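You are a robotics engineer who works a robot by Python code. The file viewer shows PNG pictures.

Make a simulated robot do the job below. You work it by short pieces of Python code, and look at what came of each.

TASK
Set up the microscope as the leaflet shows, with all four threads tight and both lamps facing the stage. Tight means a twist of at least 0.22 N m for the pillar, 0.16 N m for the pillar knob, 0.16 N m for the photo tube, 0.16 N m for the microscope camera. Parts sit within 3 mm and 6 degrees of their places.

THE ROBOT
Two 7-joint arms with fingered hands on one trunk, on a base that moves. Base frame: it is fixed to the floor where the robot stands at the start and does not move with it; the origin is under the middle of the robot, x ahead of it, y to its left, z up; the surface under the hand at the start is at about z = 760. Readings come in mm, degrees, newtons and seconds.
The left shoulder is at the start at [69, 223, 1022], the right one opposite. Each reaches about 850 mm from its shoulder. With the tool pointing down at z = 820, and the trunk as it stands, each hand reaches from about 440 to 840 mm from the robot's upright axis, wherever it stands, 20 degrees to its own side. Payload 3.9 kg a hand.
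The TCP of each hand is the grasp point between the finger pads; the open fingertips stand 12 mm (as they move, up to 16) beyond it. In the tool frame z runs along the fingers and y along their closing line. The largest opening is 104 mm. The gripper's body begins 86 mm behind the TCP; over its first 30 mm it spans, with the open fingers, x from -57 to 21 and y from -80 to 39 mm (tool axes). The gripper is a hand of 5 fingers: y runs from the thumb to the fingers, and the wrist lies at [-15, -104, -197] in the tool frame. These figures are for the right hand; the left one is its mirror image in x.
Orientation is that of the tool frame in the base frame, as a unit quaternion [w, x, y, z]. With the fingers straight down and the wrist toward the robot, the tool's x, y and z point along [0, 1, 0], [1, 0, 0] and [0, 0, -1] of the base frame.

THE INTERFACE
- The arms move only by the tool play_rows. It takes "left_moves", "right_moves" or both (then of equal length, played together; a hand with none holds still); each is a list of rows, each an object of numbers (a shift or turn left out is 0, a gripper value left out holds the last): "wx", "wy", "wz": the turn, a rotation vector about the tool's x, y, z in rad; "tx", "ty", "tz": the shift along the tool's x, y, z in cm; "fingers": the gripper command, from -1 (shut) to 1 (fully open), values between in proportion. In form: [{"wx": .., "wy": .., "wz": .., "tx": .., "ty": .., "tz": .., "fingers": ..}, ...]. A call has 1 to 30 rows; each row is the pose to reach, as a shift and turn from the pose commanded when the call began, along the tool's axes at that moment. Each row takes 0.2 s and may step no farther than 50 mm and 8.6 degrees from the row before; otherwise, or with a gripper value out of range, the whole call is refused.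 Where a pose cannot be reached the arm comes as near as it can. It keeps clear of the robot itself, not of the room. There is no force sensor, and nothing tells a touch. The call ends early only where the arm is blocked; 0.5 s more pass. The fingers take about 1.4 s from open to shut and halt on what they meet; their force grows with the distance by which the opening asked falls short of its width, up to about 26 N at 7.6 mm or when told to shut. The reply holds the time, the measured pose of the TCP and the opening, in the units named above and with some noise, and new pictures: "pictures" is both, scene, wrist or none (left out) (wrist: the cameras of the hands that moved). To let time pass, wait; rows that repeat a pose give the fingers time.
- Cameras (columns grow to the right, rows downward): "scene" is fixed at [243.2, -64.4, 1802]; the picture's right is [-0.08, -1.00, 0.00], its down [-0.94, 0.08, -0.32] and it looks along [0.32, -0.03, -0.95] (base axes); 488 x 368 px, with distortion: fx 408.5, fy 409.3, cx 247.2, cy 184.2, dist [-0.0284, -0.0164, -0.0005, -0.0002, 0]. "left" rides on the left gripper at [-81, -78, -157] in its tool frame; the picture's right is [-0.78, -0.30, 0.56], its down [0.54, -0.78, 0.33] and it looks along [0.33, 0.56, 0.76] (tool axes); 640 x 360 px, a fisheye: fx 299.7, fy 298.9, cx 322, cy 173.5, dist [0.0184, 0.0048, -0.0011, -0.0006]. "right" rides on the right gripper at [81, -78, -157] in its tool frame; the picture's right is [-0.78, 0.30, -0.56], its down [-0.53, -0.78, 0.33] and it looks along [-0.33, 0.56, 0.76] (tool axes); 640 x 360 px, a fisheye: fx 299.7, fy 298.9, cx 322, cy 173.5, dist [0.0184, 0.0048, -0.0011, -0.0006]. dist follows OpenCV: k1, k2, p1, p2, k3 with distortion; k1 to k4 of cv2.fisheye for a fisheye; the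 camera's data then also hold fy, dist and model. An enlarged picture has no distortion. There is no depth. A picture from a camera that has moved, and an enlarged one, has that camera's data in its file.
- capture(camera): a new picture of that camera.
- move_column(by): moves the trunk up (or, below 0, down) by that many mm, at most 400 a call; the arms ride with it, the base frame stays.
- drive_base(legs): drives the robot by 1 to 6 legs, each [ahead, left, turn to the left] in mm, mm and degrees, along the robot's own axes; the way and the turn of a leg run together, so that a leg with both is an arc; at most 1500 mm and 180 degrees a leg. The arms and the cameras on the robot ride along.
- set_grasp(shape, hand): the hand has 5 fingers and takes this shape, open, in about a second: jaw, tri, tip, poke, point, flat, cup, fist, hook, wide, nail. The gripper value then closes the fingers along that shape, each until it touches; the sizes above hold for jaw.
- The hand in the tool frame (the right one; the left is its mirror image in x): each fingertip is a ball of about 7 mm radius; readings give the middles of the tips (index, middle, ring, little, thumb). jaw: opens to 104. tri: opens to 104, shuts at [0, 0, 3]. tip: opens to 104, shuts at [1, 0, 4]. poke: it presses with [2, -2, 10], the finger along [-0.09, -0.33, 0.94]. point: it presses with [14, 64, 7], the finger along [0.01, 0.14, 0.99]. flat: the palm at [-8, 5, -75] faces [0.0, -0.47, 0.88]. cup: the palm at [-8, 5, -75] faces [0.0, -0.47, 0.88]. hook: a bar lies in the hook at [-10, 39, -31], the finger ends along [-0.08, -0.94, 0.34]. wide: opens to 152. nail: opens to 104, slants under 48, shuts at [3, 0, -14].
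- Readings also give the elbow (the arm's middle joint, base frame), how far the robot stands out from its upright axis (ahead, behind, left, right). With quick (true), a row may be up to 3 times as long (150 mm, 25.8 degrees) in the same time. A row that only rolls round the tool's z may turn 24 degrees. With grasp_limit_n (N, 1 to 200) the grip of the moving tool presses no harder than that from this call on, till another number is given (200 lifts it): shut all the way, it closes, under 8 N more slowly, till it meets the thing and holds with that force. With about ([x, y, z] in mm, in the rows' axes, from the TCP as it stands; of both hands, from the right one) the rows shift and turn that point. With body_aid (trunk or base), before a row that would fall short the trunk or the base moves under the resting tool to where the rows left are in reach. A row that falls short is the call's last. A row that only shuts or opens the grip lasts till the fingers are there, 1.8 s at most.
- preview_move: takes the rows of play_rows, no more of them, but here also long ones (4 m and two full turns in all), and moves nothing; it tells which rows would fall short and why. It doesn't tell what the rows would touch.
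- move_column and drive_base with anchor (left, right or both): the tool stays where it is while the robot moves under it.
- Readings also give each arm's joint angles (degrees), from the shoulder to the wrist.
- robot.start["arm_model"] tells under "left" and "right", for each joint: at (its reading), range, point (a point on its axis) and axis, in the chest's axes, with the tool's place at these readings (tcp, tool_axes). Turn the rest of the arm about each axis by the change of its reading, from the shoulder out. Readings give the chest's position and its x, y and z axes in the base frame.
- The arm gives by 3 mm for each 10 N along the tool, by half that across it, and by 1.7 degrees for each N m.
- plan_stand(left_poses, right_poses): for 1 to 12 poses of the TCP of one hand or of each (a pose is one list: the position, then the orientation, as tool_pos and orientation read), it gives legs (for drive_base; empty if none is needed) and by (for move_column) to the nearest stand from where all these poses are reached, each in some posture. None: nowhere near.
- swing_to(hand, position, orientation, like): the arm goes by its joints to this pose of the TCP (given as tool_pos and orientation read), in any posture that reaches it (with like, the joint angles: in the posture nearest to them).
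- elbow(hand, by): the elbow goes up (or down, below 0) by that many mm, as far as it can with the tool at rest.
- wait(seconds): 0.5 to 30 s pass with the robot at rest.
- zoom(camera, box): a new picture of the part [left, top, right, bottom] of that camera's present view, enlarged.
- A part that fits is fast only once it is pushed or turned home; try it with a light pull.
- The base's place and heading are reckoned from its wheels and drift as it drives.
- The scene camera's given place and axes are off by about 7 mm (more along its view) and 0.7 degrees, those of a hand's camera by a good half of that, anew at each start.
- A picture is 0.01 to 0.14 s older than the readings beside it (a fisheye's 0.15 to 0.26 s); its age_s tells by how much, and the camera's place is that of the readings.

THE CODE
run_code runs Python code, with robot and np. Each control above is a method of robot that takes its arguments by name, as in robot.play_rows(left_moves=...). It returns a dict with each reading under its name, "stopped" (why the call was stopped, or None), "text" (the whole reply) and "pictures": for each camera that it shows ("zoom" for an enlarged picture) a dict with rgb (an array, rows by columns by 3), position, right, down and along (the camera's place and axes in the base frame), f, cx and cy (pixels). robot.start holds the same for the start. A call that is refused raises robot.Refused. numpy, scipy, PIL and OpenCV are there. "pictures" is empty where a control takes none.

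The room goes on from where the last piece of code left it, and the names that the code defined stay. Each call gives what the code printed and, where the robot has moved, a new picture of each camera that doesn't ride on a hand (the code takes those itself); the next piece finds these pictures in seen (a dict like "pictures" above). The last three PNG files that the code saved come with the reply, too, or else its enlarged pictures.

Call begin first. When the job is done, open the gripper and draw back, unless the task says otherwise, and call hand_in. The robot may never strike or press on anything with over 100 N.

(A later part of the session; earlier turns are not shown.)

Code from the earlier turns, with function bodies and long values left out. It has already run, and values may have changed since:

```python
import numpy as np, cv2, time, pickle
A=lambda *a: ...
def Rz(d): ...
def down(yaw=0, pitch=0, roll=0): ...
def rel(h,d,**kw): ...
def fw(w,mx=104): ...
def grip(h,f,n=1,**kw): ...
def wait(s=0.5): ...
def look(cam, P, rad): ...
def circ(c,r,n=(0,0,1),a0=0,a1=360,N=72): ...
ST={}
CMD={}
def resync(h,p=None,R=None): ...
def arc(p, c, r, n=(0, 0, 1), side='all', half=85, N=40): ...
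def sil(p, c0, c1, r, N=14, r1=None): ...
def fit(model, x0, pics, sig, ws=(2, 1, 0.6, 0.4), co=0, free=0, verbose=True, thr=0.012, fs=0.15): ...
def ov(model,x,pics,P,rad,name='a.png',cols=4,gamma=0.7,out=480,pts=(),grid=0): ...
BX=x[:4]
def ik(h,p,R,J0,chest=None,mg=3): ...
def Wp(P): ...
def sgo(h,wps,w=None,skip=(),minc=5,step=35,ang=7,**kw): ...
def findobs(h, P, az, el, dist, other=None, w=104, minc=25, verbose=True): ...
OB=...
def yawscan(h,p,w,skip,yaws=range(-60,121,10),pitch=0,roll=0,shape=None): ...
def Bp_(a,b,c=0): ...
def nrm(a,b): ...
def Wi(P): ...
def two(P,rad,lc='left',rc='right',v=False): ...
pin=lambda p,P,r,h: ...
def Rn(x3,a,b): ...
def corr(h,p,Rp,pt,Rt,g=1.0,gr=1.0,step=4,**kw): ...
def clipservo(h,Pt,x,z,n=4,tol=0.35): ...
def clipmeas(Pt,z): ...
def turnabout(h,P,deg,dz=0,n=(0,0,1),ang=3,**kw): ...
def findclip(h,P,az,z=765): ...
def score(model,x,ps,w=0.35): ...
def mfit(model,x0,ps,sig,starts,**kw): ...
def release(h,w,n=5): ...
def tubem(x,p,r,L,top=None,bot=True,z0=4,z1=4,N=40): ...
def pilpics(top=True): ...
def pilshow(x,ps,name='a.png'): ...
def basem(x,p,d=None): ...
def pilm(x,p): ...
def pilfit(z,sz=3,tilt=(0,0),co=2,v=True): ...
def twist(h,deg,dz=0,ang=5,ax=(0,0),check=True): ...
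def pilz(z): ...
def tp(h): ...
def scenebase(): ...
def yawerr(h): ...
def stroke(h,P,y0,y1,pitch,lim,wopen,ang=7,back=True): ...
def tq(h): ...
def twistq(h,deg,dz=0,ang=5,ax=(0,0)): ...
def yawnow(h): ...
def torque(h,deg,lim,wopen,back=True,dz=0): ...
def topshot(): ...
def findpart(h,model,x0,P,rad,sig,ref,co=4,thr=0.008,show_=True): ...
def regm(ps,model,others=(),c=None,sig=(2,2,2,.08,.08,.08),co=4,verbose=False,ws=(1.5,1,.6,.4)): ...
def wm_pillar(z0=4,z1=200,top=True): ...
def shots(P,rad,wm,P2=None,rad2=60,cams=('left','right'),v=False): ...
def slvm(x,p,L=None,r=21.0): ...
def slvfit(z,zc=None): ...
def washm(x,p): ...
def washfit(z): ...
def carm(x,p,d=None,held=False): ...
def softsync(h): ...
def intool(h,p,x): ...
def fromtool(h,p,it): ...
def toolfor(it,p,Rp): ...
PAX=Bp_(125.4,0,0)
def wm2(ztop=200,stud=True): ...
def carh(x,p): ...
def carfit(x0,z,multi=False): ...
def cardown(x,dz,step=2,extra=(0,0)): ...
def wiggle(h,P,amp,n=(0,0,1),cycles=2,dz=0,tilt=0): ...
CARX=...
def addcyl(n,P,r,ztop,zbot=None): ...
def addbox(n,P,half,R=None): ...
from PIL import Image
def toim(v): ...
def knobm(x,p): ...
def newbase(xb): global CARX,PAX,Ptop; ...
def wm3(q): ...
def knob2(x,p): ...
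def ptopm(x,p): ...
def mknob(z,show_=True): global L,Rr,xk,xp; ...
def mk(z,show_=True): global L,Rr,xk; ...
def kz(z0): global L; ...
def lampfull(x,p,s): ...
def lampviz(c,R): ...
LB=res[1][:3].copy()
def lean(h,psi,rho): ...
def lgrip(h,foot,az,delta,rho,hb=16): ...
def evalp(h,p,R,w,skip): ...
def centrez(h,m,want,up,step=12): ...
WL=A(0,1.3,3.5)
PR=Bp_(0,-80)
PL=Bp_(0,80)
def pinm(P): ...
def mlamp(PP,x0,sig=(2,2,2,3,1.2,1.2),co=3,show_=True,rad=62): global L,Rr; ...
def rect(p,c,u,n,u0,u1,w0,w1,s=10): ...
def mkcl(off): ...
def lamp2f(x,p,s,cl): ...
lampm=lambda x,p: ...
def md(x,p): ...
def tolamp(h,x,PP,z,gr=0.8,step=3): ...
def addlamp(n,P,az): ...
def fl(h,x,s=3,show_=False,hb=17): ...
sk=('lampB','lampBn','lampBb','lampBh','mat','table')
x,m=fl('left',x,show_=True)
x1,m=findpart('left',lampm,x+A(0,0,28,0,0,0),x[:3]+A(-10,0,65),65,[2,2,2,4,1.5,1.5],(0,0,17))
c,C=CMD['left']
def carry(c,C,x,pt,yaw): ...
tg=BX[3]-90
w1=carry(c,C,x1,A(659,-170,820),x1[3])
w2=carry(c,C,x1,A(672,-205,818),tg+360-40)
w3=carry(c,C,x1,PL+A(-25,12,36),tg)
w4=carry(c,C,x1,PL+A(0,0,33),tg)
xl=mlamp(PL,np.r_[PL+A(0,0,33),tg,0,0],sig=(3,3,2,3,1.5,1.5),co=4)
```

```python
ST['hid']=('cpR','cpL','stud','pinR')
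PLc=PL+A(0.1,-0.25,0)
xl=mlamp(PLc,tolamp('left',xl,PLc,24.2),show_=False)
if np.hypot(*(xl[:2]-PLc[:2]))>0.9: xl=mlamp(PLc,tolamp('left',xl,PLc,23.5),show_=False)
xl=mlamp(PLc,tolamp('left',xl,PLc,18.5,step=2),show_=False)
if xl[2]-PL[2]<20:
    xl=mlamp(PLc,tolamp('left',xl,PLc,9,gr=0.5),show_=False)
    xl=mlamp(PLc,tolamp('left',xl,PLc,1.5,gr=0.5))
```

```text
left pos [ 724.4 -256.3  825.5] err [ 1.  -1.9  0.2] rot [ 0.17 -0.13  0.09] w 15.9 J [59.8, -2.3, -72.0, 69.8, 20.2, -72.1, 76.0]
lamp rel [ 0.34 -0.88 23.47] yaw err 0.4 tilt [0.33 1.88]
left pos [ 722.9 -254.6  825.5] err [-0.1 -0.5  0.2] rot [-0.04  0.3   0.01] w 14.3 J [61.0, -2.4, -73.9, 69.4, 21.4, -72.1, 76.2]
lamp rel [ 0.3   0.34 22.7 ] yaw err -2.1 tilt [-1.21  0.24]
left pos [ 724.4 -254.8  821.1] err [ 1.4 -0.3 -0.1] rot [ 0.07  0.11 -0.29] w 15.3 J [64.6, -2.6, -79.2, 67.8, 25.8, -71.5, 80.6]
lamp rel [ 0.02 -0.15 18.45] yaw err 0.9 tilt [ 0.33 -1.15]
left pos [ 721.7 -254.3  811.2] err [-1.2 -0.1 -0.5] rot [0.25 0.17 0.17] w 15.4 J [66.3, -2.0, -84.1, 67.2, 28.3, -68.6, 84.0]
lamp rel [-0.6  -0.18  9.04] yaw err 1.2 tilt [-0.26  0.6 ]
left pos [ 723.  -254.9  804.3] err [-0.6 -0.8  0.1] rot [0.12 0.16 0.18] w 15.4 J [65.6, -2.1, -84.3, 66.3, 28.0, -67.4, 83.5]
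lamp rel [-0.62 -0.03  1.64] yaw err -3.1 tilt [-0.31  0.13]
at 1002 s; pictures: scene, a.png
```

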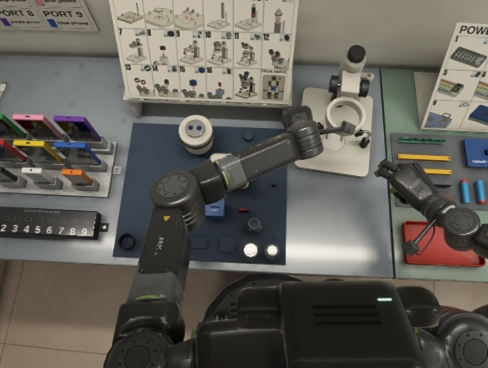

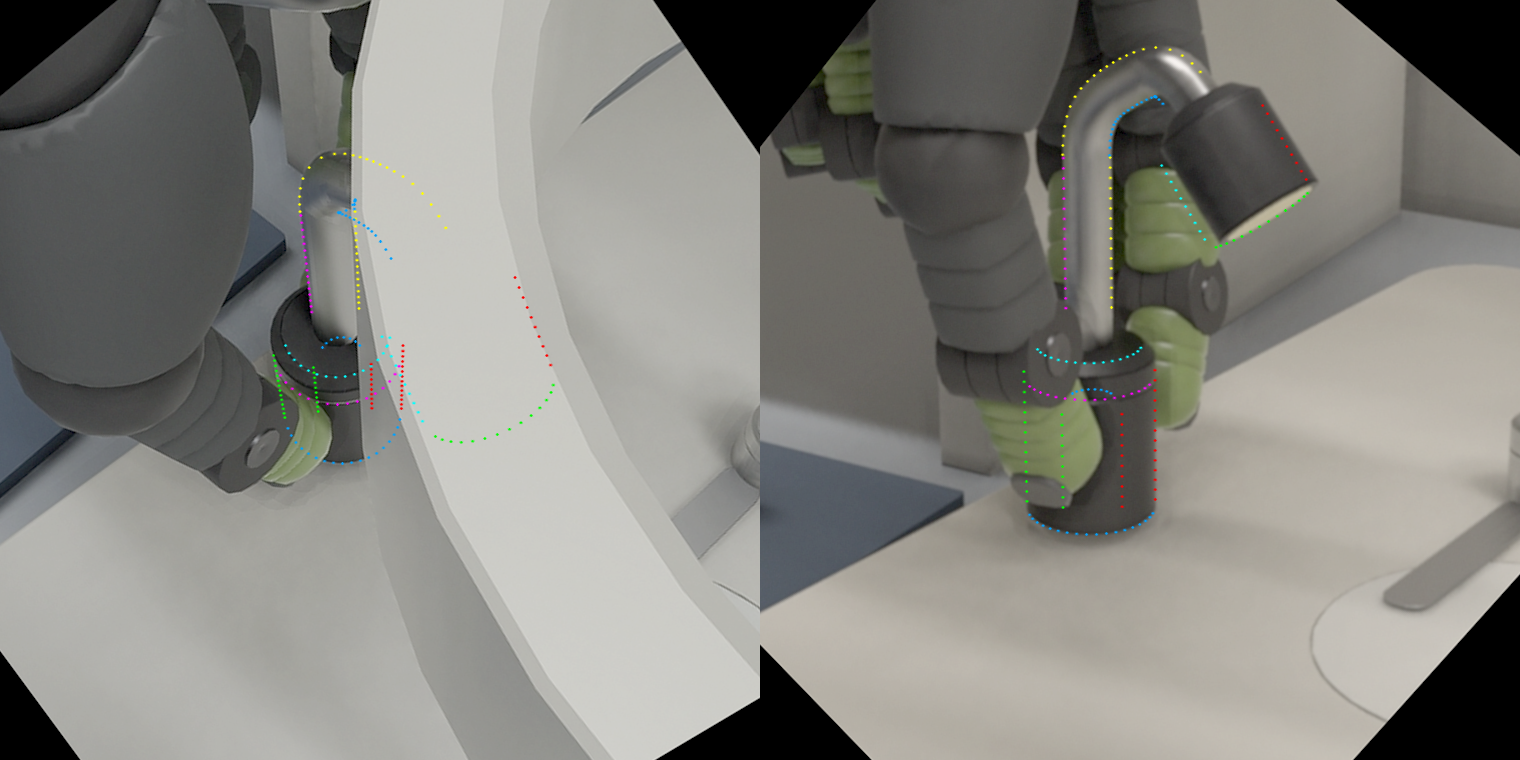

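```python
rel('left',A(0,0,-3.3),step=2)
def lampyaw(PP,cams,show_=True):
    global LY
    tgt=np.degrees(np.arctan2(*(BX[:2]-PP[:2])[::-1])); Cn=PP+A(0,0,40)+Rz(tgt)@A(12,0,0)
    LY=shots(Cn,62,wm3,cams=cams); out=[]
    for dy in (-8,-3,2,7,12):
        x=fit(lampm,np.r_[PP,tgt+dy,0,0],LY,(0.5,0.5,1,5,0.4,0.4),thr=0.008,verbose=False,ws=(1.4,1,.6,.4)); out.append(x)
    print('yaw errs',[round(x[3]-tgt,1) for x in out],'z',[round(x[2]-PP[2],2) for x in out])
    x=sorted(out,key=lambda x:x[3])[2]
    if show_: ov(lampm,x,LY,Cn,55,out=760,gamma=0.55)
    return x,x[3]-tgt
xl,ye=lampyaw(PL,('right',))
```

```text
left pos [ 723.3 -255.2  801.9] err [-0.3 -1.1  1. ] rot [-0.04  0.    0.35] w 14.6 J [65.4, -2.3, -84.3, 65.8, 27.8, -67.1, 83.5]
yaw errs [np.float64(-7.3), np.float64(-2.5), np.float64(2.6), np.float64(2.9), np.float64(12.0)] z [np.float64(-0.29), np.float64(-0.26), np.float64(-0.27), np.float64(-0.29), np.float64(-0.24)]
at 1003 s; pictures: scene, a.png
```

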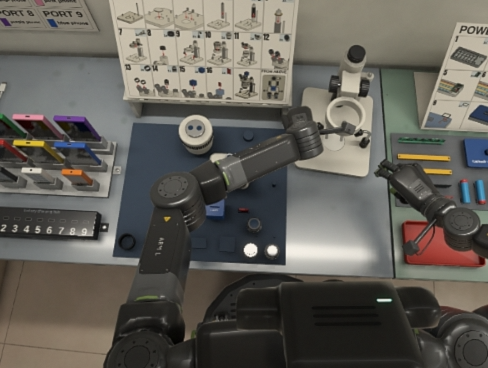

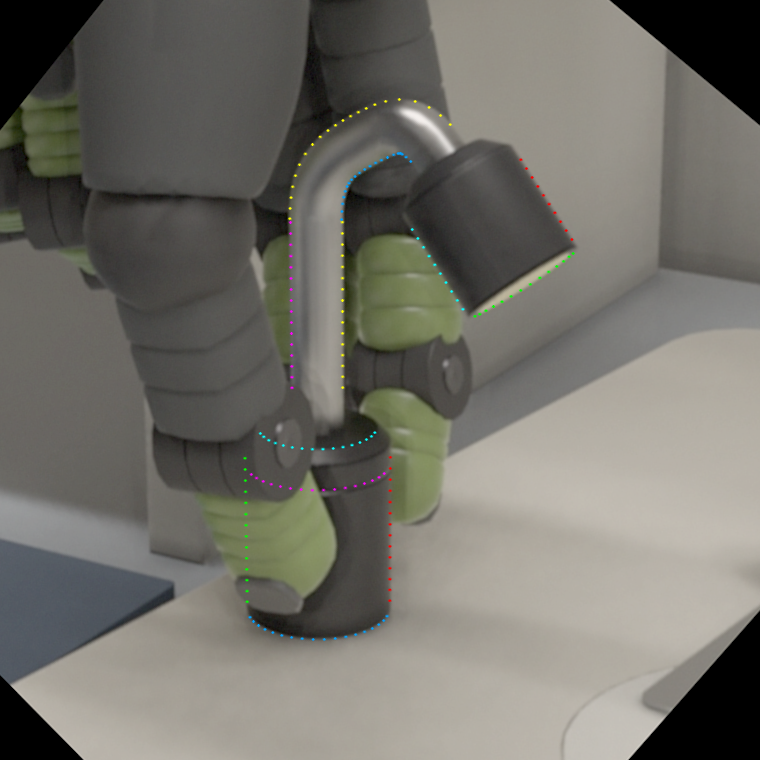

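```python
c,C=CMD['left']
turnabout('left',c+C@WL,-2.8,dz=1.0)
release('left',40,n=5)
xl,ye=lampyaw(PL,('right',))
```

```text
left pos [ 723.6 -254.9  802. ] err [-0.  -0.9  0.1] rot [0.13 0.07 0.06] w 14.5 J [65.6, -1.5, -84.3, 66.3, 28.9, -65.2, 80.5]
left width 39.4
yaw errs [np.float64(-10.5), np.float64(0.3), np.float64(0.4), np.float64(0.5), np.float64(12.8)] z [np.float64(-0.41), np.float64(-0.32), np.float64(-0.33), np.float64(-0.34), np.float64(-0.32)]
at 1007 s; pictures: scene, a.png
```

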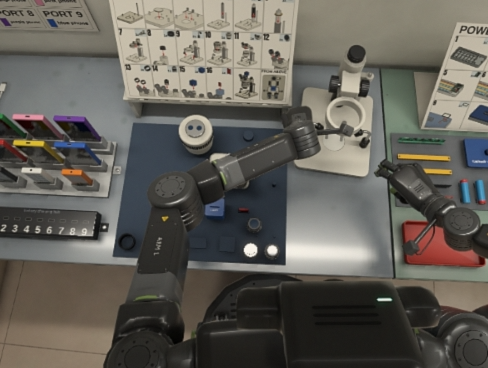

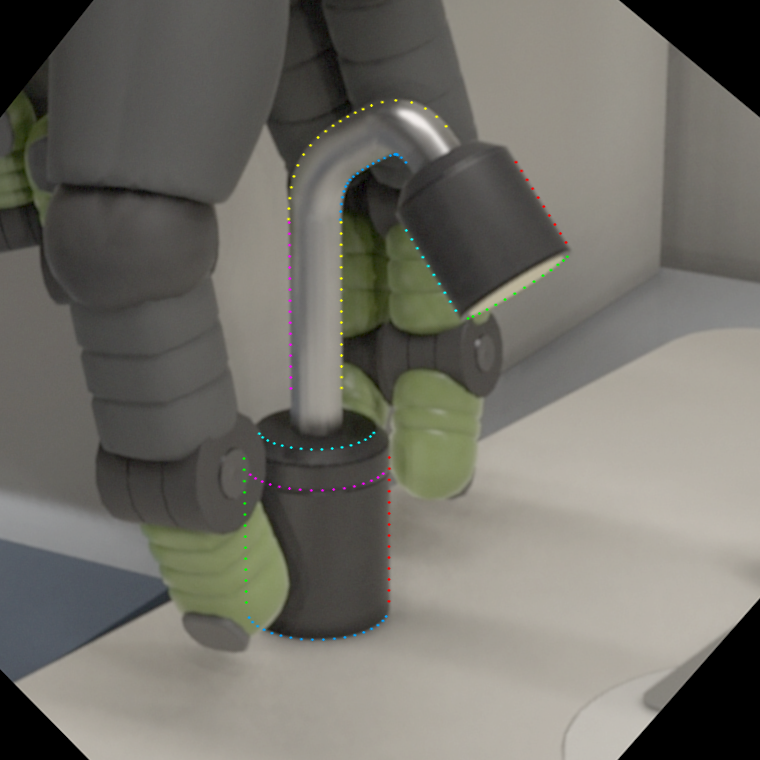

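```python
c,C=CMD['left']; ux=C[:,0].copy(); ux[2]=0; ux/=np.linalg.norm(ux)
sgo('left',[(c+ux*3+A(0,0,35),C),(c+ux*12+A(-3,0,75),C),(c+ux*20+A(-8,0,105),C),(c+A(-70,60,130),C)],w=40,skip=('pinL',),step=15)
addlamp('lampL',PL,BX[3]-90); ST['hid']=('cpR','cpL','stud','pinR','pinL')
xl,ye=lampyaw(PL,('right',),show_=False)
a=look('right',Bp_(20,0,70),150); Image.fromarray(a['rgb']).save('a.png')
```

```text
clearance (8.5, 'ledge', 17, 1, 15) other arm 106
left pos [ 653.5 -192.4  933.1] err [-0.1  1.6  1.2] rot [0.13 0.07 0.06] w 39.4 J [73.1, 13.5, -77.5, 101.5, 36.7, -87.9, 85.2]
yaw errs [np.float64(-7.6), np.float64(0.2), np.float64(0.2), np.float64(0.3), np.float64(11.4)] z [np.float64(-0.44), np.float64(-0.4), np.float64(-0.41), np.float64(-0.42), np.float64(-0.37)]
at 1011 s; pictures: scene, a.png
```

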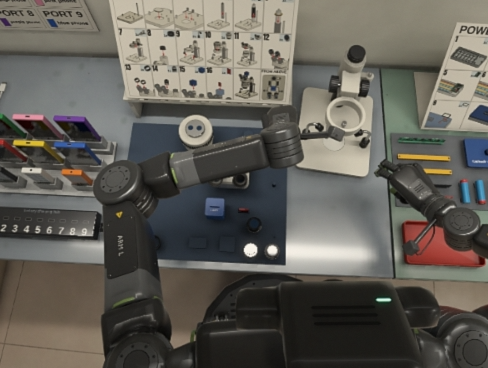

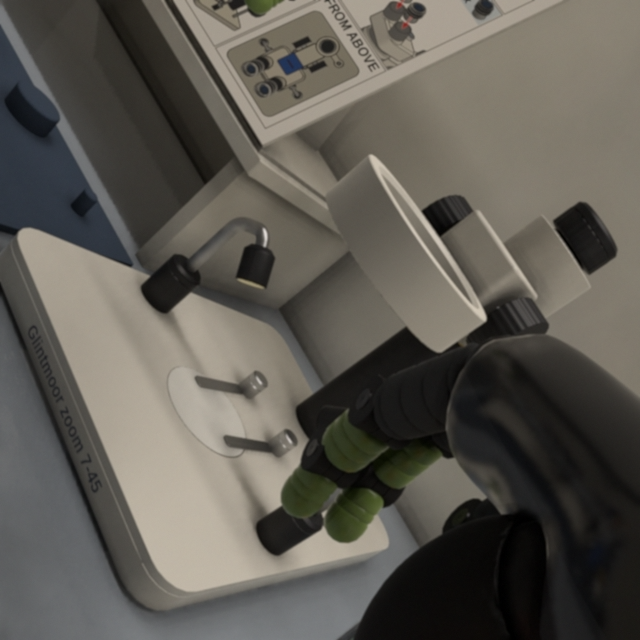

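```python
ZB=Wp(A(729.9,33.7,765)); print(ZB, OB['zoom'])
sgo('left',[(A(620,-100,1000),down(-20))],w=40)
po,Ro=findobs('left',ZB+A(0,0,52),-32,12,400,w=40)
sgo('left',[(A(600,100,1000),down(-30)),(po,Ro)],w=40)
wait(0.5); ZV=[look('left',ZB+A(0,0,52),70)]
p=ZV[0]; v=ZB-p['o']; v[2]=0; v/=np.linalg.norm(v); u=np.cross(v,A(0,0,1))
Image.fromarray(rect(p,ZB,u,A(0,0,1),-60,60,-15,120,7)).save('a.png')
```

```text
[728.5972  37.3068 765.    ] ('cyl', 730, 33.6, 43, 868)
clearance (101.6, 'ring', 1, 0, 4) other arm 215
left pos [619.5 -99.  999.6] err [-0.5  1.  -0.4] rot [-0.19 -0.13  0.37] w 39.8 J [81.6, 30.9, -73.9, 117.3, 53.6, -86.0, 61.6]
obs [586. 217. 926.] ((38.3, 'phones', 43), 541, array([  68.,   95., -105.,  127.,  -74.,  -21.,   68.]), (50, -90)) 13
clearance (38.3, 'phones', 43, 17, 18) other arm 319
left pos [584.1 217.5 926.8] err [-1.8  0.3  1.1] rot [ 0.13 -0.02  0.02] w 39.8 J [54.1, 95.0, -92.2, 127.1, -74.4, -21.6, 69.4]
at 1017 s; pictures: scene, a.png
```

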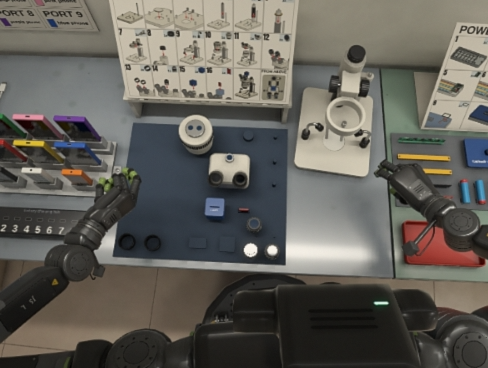

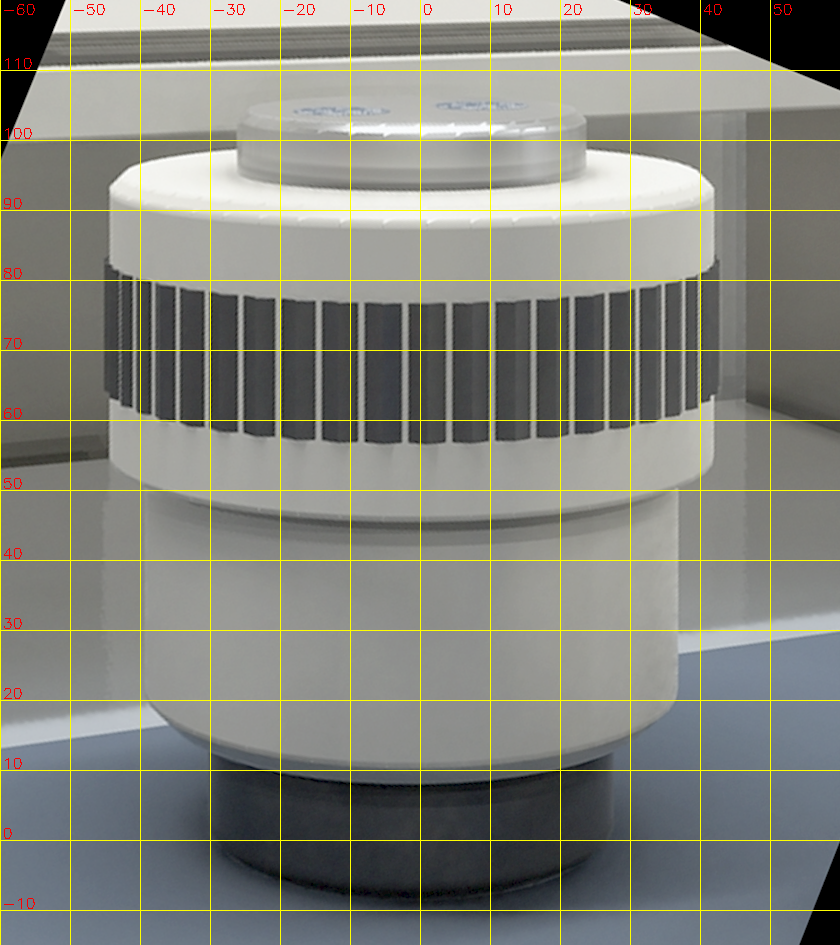

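```python
def zoomf(x,p,s):
    R=Rn(x[3],x[4],x[5]); c=A(x[:3]); n=R[:,2]
    r0,r1,z1,r2,z2,zk0,zk1,rb,zt=s
    cs=sil(p,c+n*(z1+3),c+n*(z2-8),r1,16)+sil(p,c+n*(z2+1.5),c+n*(zk0-1),r2,5)+sil(p,c+n*(zk1+1.5),c+n*92,r2,5)
    cs+=[arc(p,c+n*zk0,r2+0.6,n,'near',60,24),arc(p,c+n*zk1,r2+0.3,n,'near',60,24),arc(p,c+n*z2,r2,n,'near',70,24),arc(p,c+n*z1,r1-0.5,n,'near',70,24),arc(p,c+n*0.8,r0,n,'near',70,20)]
    cs+=[arc(p,c+n*96,rb,n,'near',70,20)]
    return cs
ZS=A(28.5,38,18,43,55,64,84,25,104)
x=fit(lambda x,p:zoomf(np.r_[x[:2],765,83,0,0],p,x[2:]),np.r_[ZB[:2]-u[:2]*1.3,ZS],ZV,[1.5,1.5,0.5,0.5,1,0.5,1,1,1,0.5,0.01],thr=0.006,ws=(1.5,1,.6,.4))
ZS=x[2:]; ZB2=np.r_[x[:2],765]
ov(lambda x,p:zoomf(np.r_[ZB2,83,0,0],p,ZS),0,ZV,ZB+A(0,0,52),68,out=700)
RC=Bp_(0,0,150)
yawscan('right',ZB+A(0,0,87.5),104,('zoom','mat','table'),yaws=range(0,101,10),shape='tri')
yawscan('right',RC+A(0,0,-55+87.5),100,(),yaws=range(-60,101,10),shape='tri')
for y in (40,55,70,85): print(y,ik('right',ZB+A(0,0,87.5),down(y),A(80,20,-90,80,70,-45,10)),ik('right',RC+A(0,0,100),down(y-6),A(80,20,-90,80,70,-45,10)))
```

```text
fit [729.82  38.03  28.25  38.01  17.36  42.98  55.54  65.59  83.45  25.16 104.  ] med [0.06] n [165] 
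[(0, -0.0, 'ledge'), (10, 0.7, 'ledge'), (20, 3.4, 'ledge'), (30, 8.0, 'ledge'), (40, 14.3, 'ledge'), (50, 21.2, 'head'), (60, 26.8, 'head'), (70, 29.0, 'ledge'), (80, 31.0, 'ledge'), (90, 34.1, 'ledge'), (100, 38.4, 'ledge')]
[(-60, -4.5, 'block'), (-50, -4.5, 'block'), (-40, -4.5, 'block'), (-30, -4.5, 'block'), (-20, -4.5, 'block'), (-10, -4.5, 'block'), (0, -4.5, 'block'), (10, -4.5, 'block'), (20, -4.5, 'block'), (30, -4.5, 'block'), (40, -2.5, 'block'), (50, 4.7, 'block'), (60, 14.1, 'block'), (70, 22.5, 'ring'), (80, 22.5, 'ring'), (90, 22.5, 'ring'), (100, 16.1, 'block')]
40 (array([ 77.6835,  -6.0594, -91.1165,  55.0204,  60.1456, -48.7381,  30.4338]), True) (array([ 93.7253,  53.201 , -82.9163,  98.0758,  84.3807, -62.0105,  13.0907]), True)
55 (array([ 77.4601,  -6.0489, -89.3757,  49.9287,  75.6152, -45.3839,   3.1828]), True) (array([ 92.6977,  52.2448, -81.5742,  92.0513,  96.614 , -62.3663,  -9.5351]), True)
70 (array([ 76.9192,  -8.8946, -85.9045,  39.9853,  91.6247, -48.5525, -27.1631]), True) (array([ 91.6442,  49.6997, -79.8866,  84.7665, 107.0208, -67.3018, -30.6205]), True)
85 (array([ 77.3442, -18.0737, -79.6863,  18.2538, 103.127 , -58.7856, -59.1965]), True) (array([ 90.5391,  45.6797, -77.6499,  76.42  , 113.8814, -75.7609, -49.0224]), True)
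at 1017 s; pictures: a.png
```

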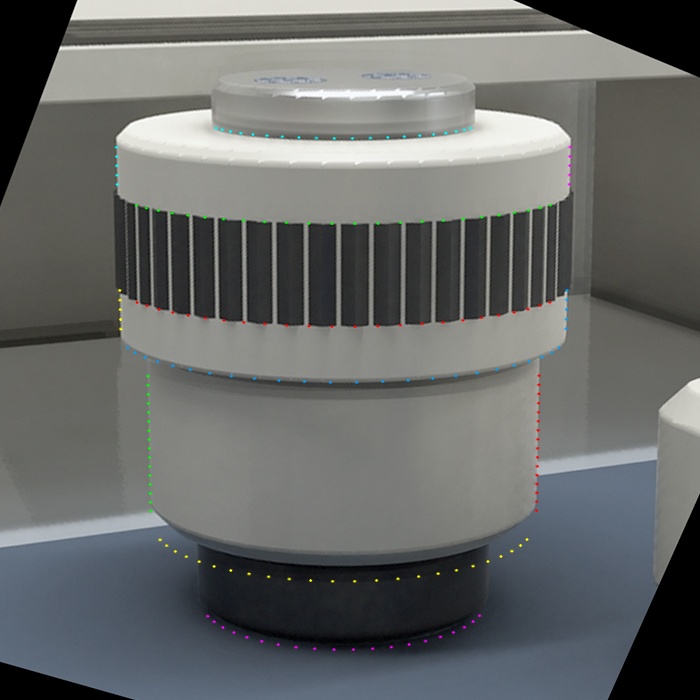

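```python
def zoomf(x,p,s=None):
    R=Rn(x[3],x[4],x[5]); c=A(x[:3]); n=R[:,2]
    cs=sil(p,c+n*25,c+n*47,38,16)+sil(p,c+n*57,c+n*64,43,5)+sil(p,c+n*85,c+n*92,43,5)
    cs+=[arc(p,c+n*65.6,43.6,n,'near',60,24),arc(p,c+n*83.45,43.3,n,'near',60,24),arc(p,c+n*55.5,43,n,'near',70,24)]
    cs+=[arc(p,c+n*96,25.1,n,'near',70,20),arc(p,c+n*104,23.6,n,'far',70,20)]
    cs+=[circ(c+n*104+R[:,0]*s_,6.9,n,N=16) for s_ in (-11,11)]
    return cs
Y=68
grip('right',1,grasp_limit_n=200)
sgo('right',[(A(560,-380,980),down(20)),(A(600,-200,1020),down(50)),(ZB2+A(-30,-20,200),down(Y))],w=104)
resync('right',ZB2+A(-10,0,160),down(Y))
def fz(x,s=3,show_=False,z=0.3,t=0.3): return findpart('right',zoomf,x,x[:3]+A(0,0,80),70,[s,s,z,3,t,t],(0,0,84),show_=show_,co=s+1)
x,m=fz(np.r_[ZB2,83,0,0],show_=True)
```

```text
right width 101.4 tips [[9.0, 57.3, 2.8], [-7.1, 59.6, 3.5], [-25.7, -6.9, -55.3], [-36.5, -7.9, -61.8], [-0.6, -59.7, 1.7]]
clearance (50.9, 'ring', 11, 2, 19) other arm 149
right pos [701.7  18.6 966.2] err [1.9 0.6 1.2] rot [-0.02 -0.11  0.1 ] w 101.3 J [95.4, 2.2, -97.7, 65.5, 99.9, -47.4, -6.5]
right pos [720.9  38.2 925.9] err [1.1 0.2 0.9] rot [-0.13 -0.09  0.1 ] w 101.3 J [84.9, -3.7, -86.1, 54.1, 88.8, -52.6, -12.6]
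fit [726.24  35.28 764.85  83.02  -0.15   0.04] med [0.15] n [160] 
in tool [-8.2  0.6 76.3] tips [[9.0, 57.3, 2.8], [-7.1, 59.6, 3.5], [0.2, -59.0, 2.1]]
at 1025 s; pictures: scene, a.png
```

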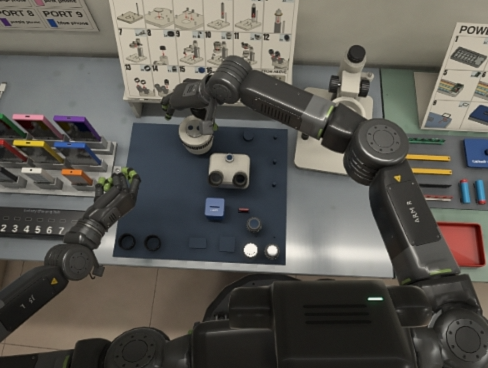

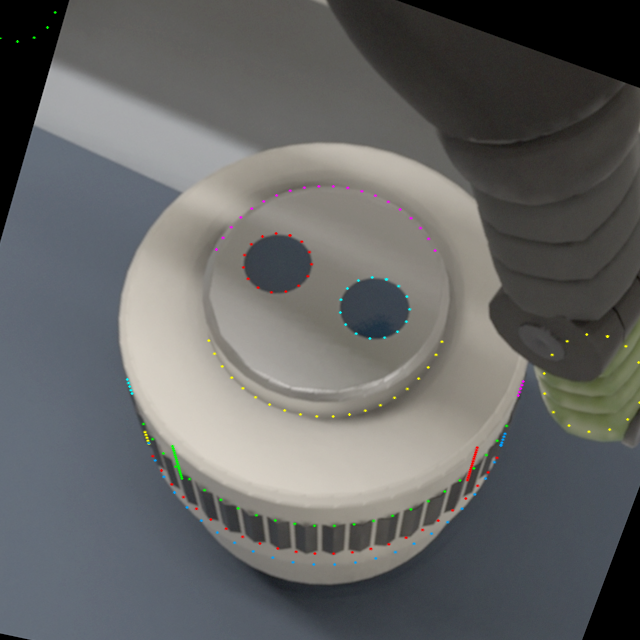

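```python
WZ=A(0,0.4,3.5)
centrez('right',m,WZ,28,step=15)
x,m=fz(x,z=1.5)
centrez('right',m,WZ,0,step=7)
x,m=fz(x,z=1.5)
Lq=look('left',ZB2+A(0,0,80),85); Rq=look('right',x[:3]+A(0,0,80),85)
ov(lambda x_,p:zoomf(x if p['cam']=='right' else np.r_[ZB2,83,0,0],p),x,[Lq,Rq],ZB2+A(0,0,80),82,out=760,gamma=0.7)
```

```text
right pos [727.4  34.3 881. ] err [-0.1 -0.8  0.8] rot [-0.02 -0.11  0.1 ] w 101.3 J [80.2, -5.0, -86.1, 49.3, 87.9, -49.9, -17.4]
fit [728.65  34.68 763.34  82.93  -0.09   0.06] med [0.09] n [152] 
in tool [-0.3  1.8 33.1] tips [[9.0, 57.3, 2.8], [-7.1, 59.6, 3.5], [0.2, -59.0, 2.1]]
right pos [729.3  35.8 851.8] err [ 1.  -0.5  1.2] rot [-0.13 -0.09  0.1 ] w 101.3 J [77.5, -6.8, -87.6, 44.9, 89.0, -47.0, -20.8]
fit [728.02  35.35 763.59  83.11  -0.11  -0.06] med [0.15] n [152] 
in tool [-0.3  0.   3.7] tips [[9.0, 57.3, 2.8], [-7.1, 59.6, 3.5], [0.2, -59.0, 2.1]]
at 1029 s; pictures: scene, a.png
```

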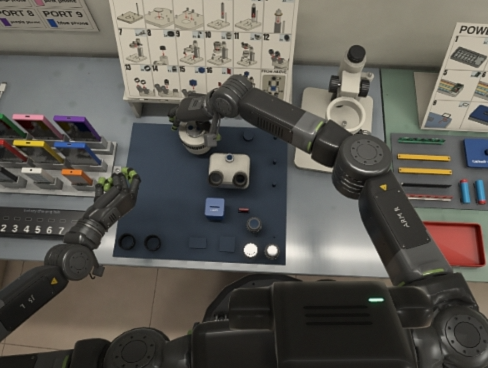

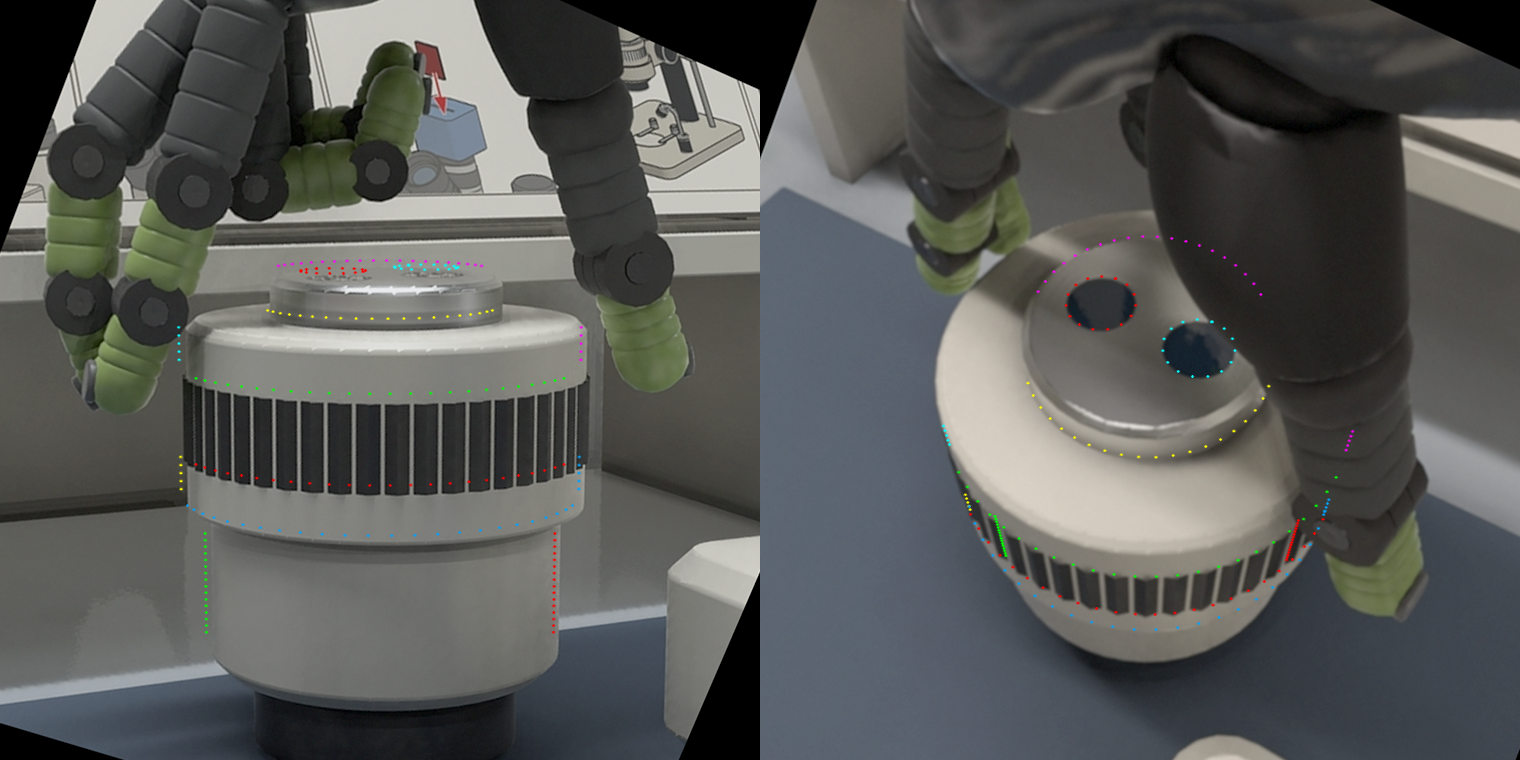

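```python
centrez('right',m,WZ,-3.5,step=3)
grip('right',fw(93),grasp_limit_n=200)
grip('right',-1,n=3,grasp_limit_n=200)
x,m0=fz(x,z=1.5,t=1)
rel('right',A(0,0,15),step=4)
x,m1=fz(x+A(0,0,14,0,0,0),z=2,t=1.5)
Lq=look('left',ZB2+A(0,0,70),85); Rq=look('right',x[:3]+A(0,0,80),85)
ov(zoomf,x,[Lq,Rq],ZB2+A(0,0,70),82,out=700,gamma=0.7)
```

```text
right pos [728.6  34.7 847.8] err [ 0.2 -1.2  0.9] rot [-0.13 -0.09  0.1 ] w 101.3 J [77.1, -6.8, -87.6, 44.7, 89.0, -46.8, -21.2]
right width 92.5 tips [[7.7, 49.5, 4.8], [-7.5, 49.3, 4.8], [-25.0, -6.2, -60.1], [-35.7, -7.8, -66.5], [1.5, -49.1, 3.9]]
right width 85.6 tips [[8.9, 47.7, 5.1], [-9.0, 46.5, 3.7], [-25.4, -5.4, -65.1], [-37.1, -6.1, -69.4], [-0.4, -45.4, 3.7]]
fit [727.78  35.38 763.27  84.05  -0.     0.51] med [0.1] n [136] 
in tool [ 0.4  0.4 -0.4] tips [[9.1, 47.2, 4.9], [-9.0, 46.5, 3.7], [-0.4, -45.4, 3.7]]
right pos [728.6  36.3 861.3] err [ 0.2  0.4 -0.6] rot [-0.13 -0.09  0.1 ] w 85.6 J [78.4, -6.1, -87.1, 46.6, 88.5, -47.9, -19.5]
fit [727.64  35.49 777.34  83.67   0.5    0.8 ] med [0.08] n [134] 
in tool [ 1.2 -0.3 -0.1] tips [[8.0, 47.8, 5.8], [-9.0, 46.5, 3.7], [0.6, -46.4, 3.8]]
at 1034 s; pictures: scene, a.png
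```

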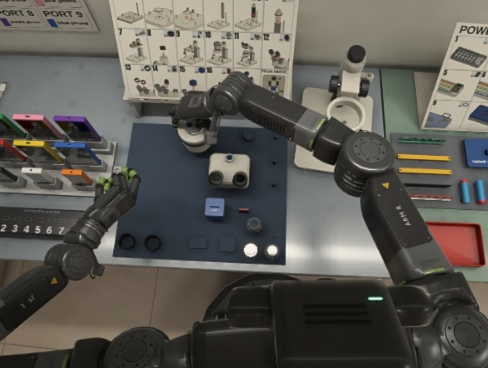

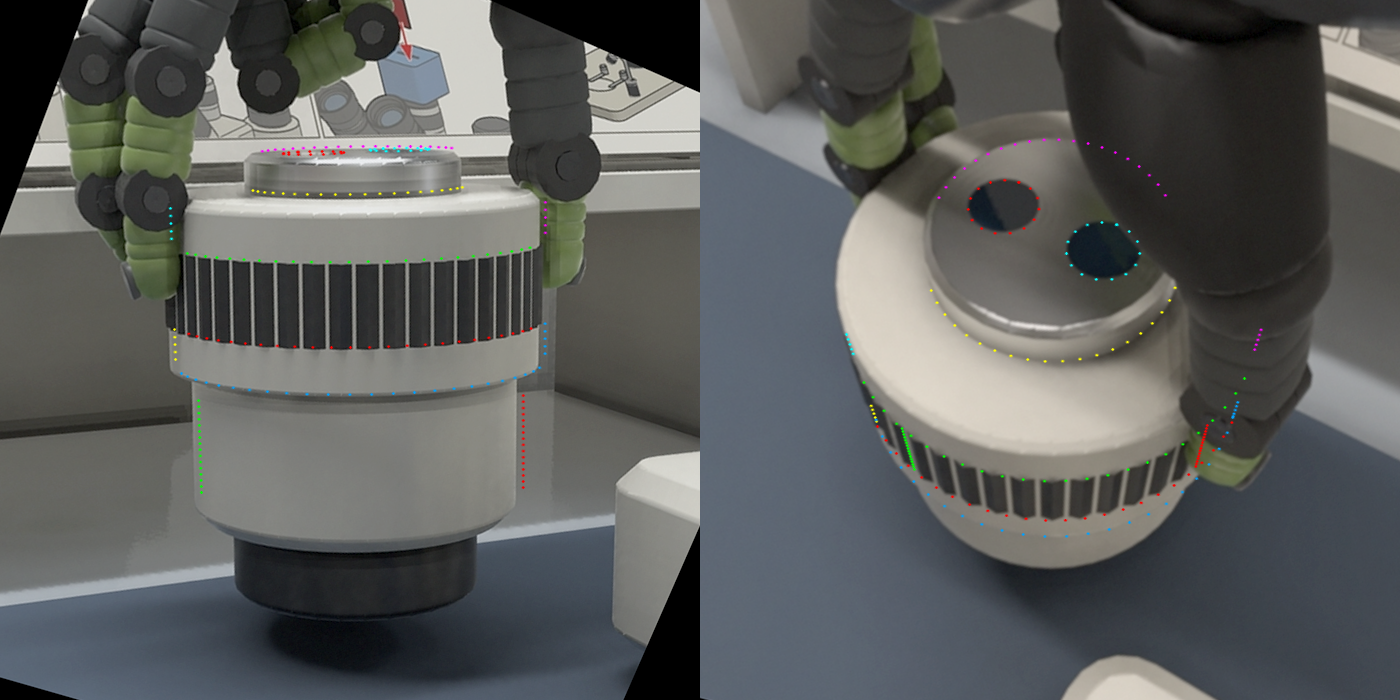

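```python
del OB['zoom']
c,C=CMD['right']
sgo('right',[(c+A(-5,0,70),C),(A(690,0,1030),C),(A(680,-200,1045),C),(RC+A(0,0,112),Rz(-7)@C)],w=88,step=25,ang=5)
po,Ro=findobs('left',RC+A(0,0,-10),-50,10,500,w=40)
sgo('left',[(A(600,120,990),Ro),(po,Ro)],w=40)
print(CARX, RC)
def wm4(q):
    cs=basem(BX,q)+sil(q,PAX+A(0,0,4),PAX+A(0,0,112),20.9,30)
    if q['cam']=='left':
        for P,az in ((PL,BX[3]-89.7),(PR,BX[3]+90.7)): cs+=lampm(np.r_[P+A(-0.5,-0.1,0),az,0,0],q)[:5]
    return cs
L,Rr=shots(RC+A(0,0,45),100,wm4)
xz=np.r_[RC+A(0,0,112-84),BX[3]+90,0,0]
ov(lambda x,p:zoomf(x,p)+carh(CARX,p),xz,[L,Rr],RC+A(0,0,45),100,out=800,gamma=0.8)
```

```text
clearance (46.5, 'ledge', 10, 0, 23) other arm 156
right pos [ 704.9 -333.4 1043.7] err [-0.8 -0.5  0.7] rot [ 0.17  0.19 -0.18] w 84.6 J [91.2, 50.6, -75.8, 87.6, 103.7, -69.3, -24.4]
obs [566. -16. 959.] ((80.1, 'tubes', 40), 271, array([ 63.,  71., -84., 137.,  10., -20.,  38.]), (50, -90)) 39
clearance (50.8, 'phones', 43, 0, 13) other arm 275
left pos [565.3 -15.3 957.2] err [-0.2  1.  -1.3] rot [ 0.07 -0.03 -0.26] w 39.8 J [96.4, 69.6, -121.5, 137.3, -20.7, -20.8, 73.1]
[ 827.7267 -361.923   906.3269  -13.4517   -0.6109    0.069 ] [ 705.7452 -332.9251  931.    ]
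at 1044 s; pictures: scene, a.png
```

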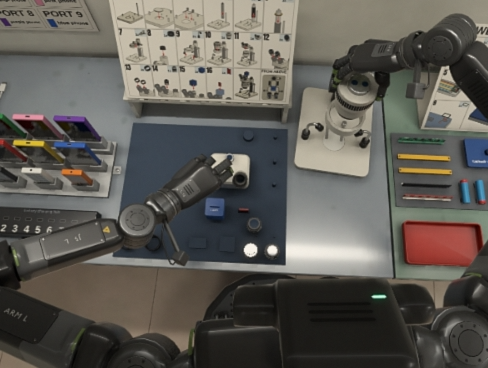

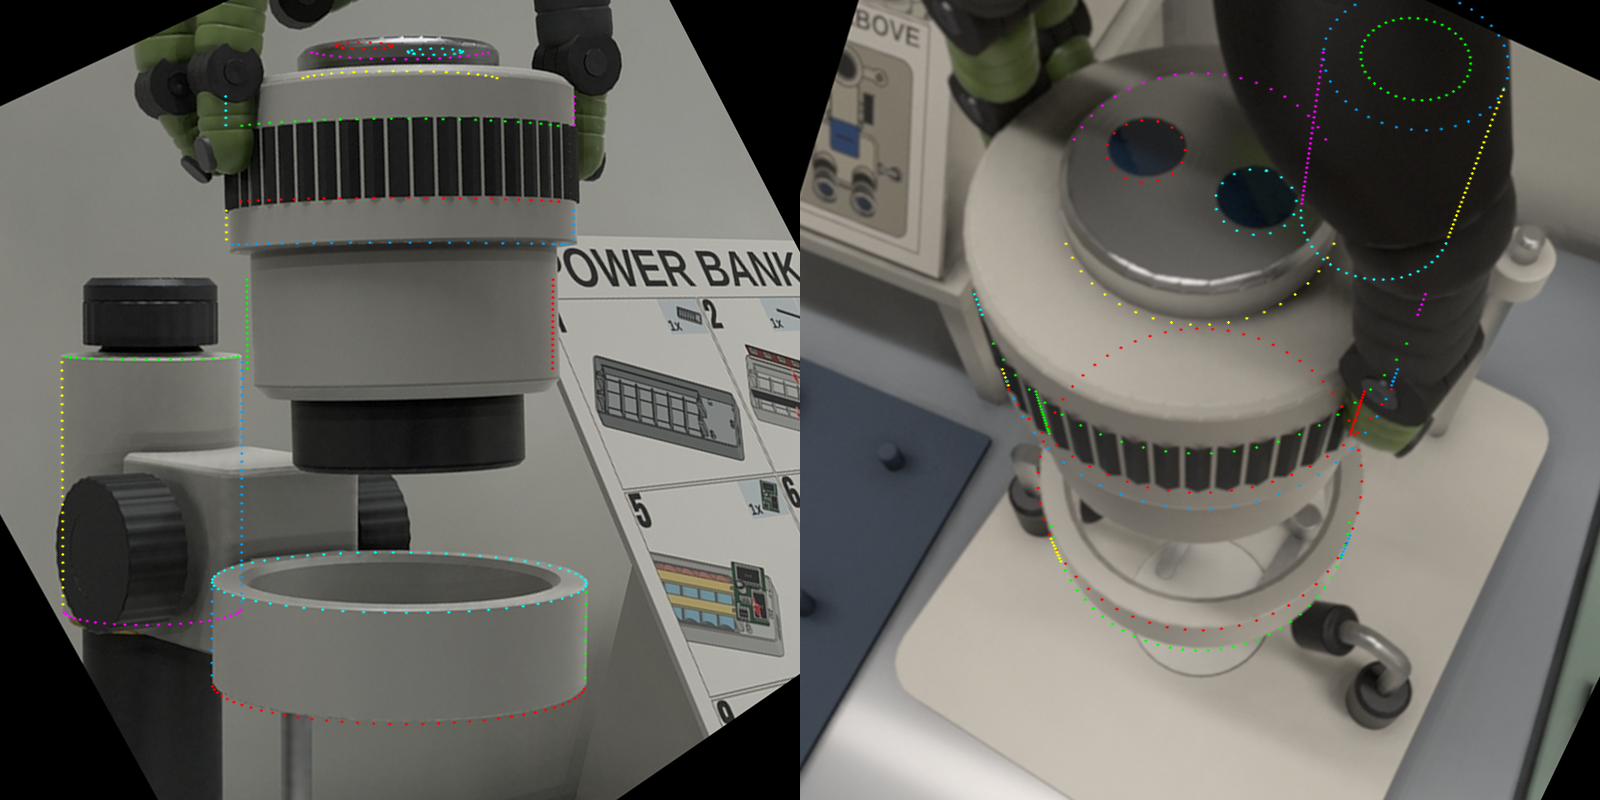

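```python
cs=carh(CARX,L); print([(c.shape,c.mean(0).round(1)) for c in cs])
def zoom3(x,p):
    R=Rn(x[3],x[4],x[5]); c=A(x[:3]); n=R[:,2]
    if p['cam']=='left':
        cs=sil(p,c+n*25,c+n*50,38,16)+sil(p,c+n*57,c+n*64,43,5)+sil(p,c+n*4,c+n*17,28.4,8)
        cs+=[arc(p,c+n*65.6,43.6,n,'near',60,24),arc(p,c+n*83.45,43.3,n,'near',60,24),arc(p,c+n*55.5,43,n,'near',70,24)]
    else:
        cs=[arc(p,c+n*65.6,43.6,n,'near',60,24),arc(p,c+n*83.45,43.3,n,'near',60,24),arc(p,c+n*55.5,43,n,'near',45,20),arc(p,c+n*96,25.1,n,'near',70,20)]+sil(p,c+n*85,c+n*92,43,5)
        cs+=[circ(c+n*104+R[:,0]*s_,6.9,n,N=16) for s_ in (-11,11)]
    return cs
xz=fit(zoom3,xz+A(-0.5,-1,0,0,1,1),[L,Rr],[3,3,2,3,2,2],co=3,thr=0.008)
ov(zoom3,xz,[L,Rr],RC+A(0,0,70),75,out=800,gamma=0.8)
```

```text
[((20, 3), array([ 812.3, -348.2,  983. ])), ((30, 3), array([ 808.2, -380.7,  944.6])), ((30, 3), array([ 844.7, -341.5,  944.9])), ((24, 3), array([ 814.3, -349.5,  906.2])), ((60, 3), array([ 705.9, -332.8,  930.7])), ((36, 3), array([ 685.4, -308. ,  904.7])), ((8, 3), array([ 667.4, -359.4,  917.5])), ((8, 3), array([ 739. , -299.5,  918.2]))]
fit [ 703.64 -334.35  958.91   76.12    1.7     0.88] med [0.17, 0.14] n [122, 105]
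at 1044 s; pictures: a.png
```

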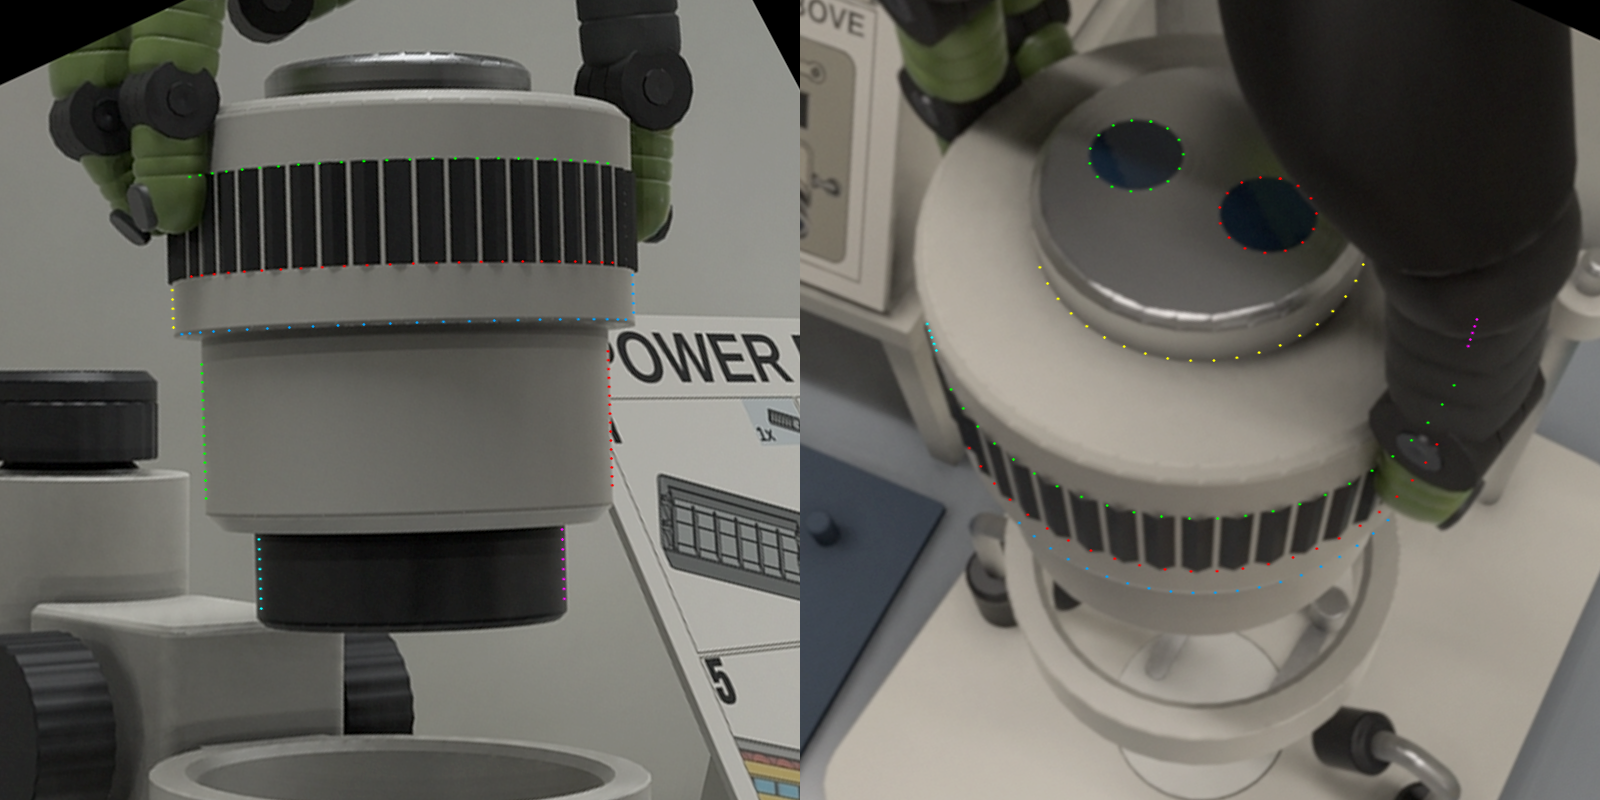

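```python
def ccentre(P):
    M=np.c_[2*P[:,:2],np.ones(len(P))]; s=np.linalg.lstsq(M,(P[:,:2]**2).sum(1),rcond=None)[0]; return A(s[0],s[1],P[:,2].mean())
RC=ccentre(cs[4]); RN=nrm(CARX[4],CARX[5]); print(RC,RN)
def wm5(q): return wm4(q)+([c for i,c in enumerate(carh(CARX,q)) if i in ((1,2,5,6,7) if q['cam']=='left' else ())])
def mz(x0,show_=False):
    global L,Rr
    L,Rr=shots(x0[:3]+A(0,0,50),80,wm5)
    x=fit(zoom3,x0,[L,Rr],[2,2,2,3,1.5,1.5],co=2,thr=0.008,verbose=False)
    n=nrm(x[4],x[5]); e=x[:3]+n*21-RC; h=e@RN; e=e-RN*h
    print('edge off',e[:2].round(2),'edge above ring',round(h,2),'shoulder above',round(h+34.5,2),'yaw err',round(x[3]-CARX[3]-90,1),'tilt err',(x[4:]-CARX[4:6]).round(2))
    if show_: ov(lambda x,p:zoom3(x,p)+carh(CARX,p)[4:],x,[L,Rr],x[:3]+A(0,0,50),75,out=800,gamma=0.8)
    return x
def toz(x,h,gr=0.9,step=6):
    pt=RC+RN*(h-21); corr('right',x[:3],Rn(*x[3:6]),pt,Rn(CARX[3]+90,CARX[4],CARX[5]),gr=gr,step=step); return np.r_[pt,CARX[3]+90,CARX[4:6]]
xz=mz(toz(xz,25))
xz=mz(toz(xz,4),True)
```

```text
[ 705.9101 -332.8197  930.7194] [-0.0107  0.0012  0.9999]
right pos [ 704.5 -332.9 1019.6] err [-0.4 -0.4  0.8] rot [ 0.17  0.07 -0.1 ] w 84.6 J [88.0, 52.2, -76.1, 90.4, 102.0, -64.5, -25.6]
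edge off [-0.03  2.36] edge above ring 24.23 shoulder above 58.73 yaw err -1.5 tilt err [ 0.2  -0.37]
right pos [ 705.5 -334.8 1000. ] err [ 0.5 -0.3  1.4] rot [-0.24  0.19 -0.05] w 84.6 J [86.9, 52.4, -77.8, 90.0, 102.5, -62.8, -28.7]
edge off [-0.4  -0.86] edge above ring 4.02 shoulder above 38.52 yaw err -0.2 tilt err [ 0.43 -0.13]
at 1047 s; pictures: scene, a.png
```

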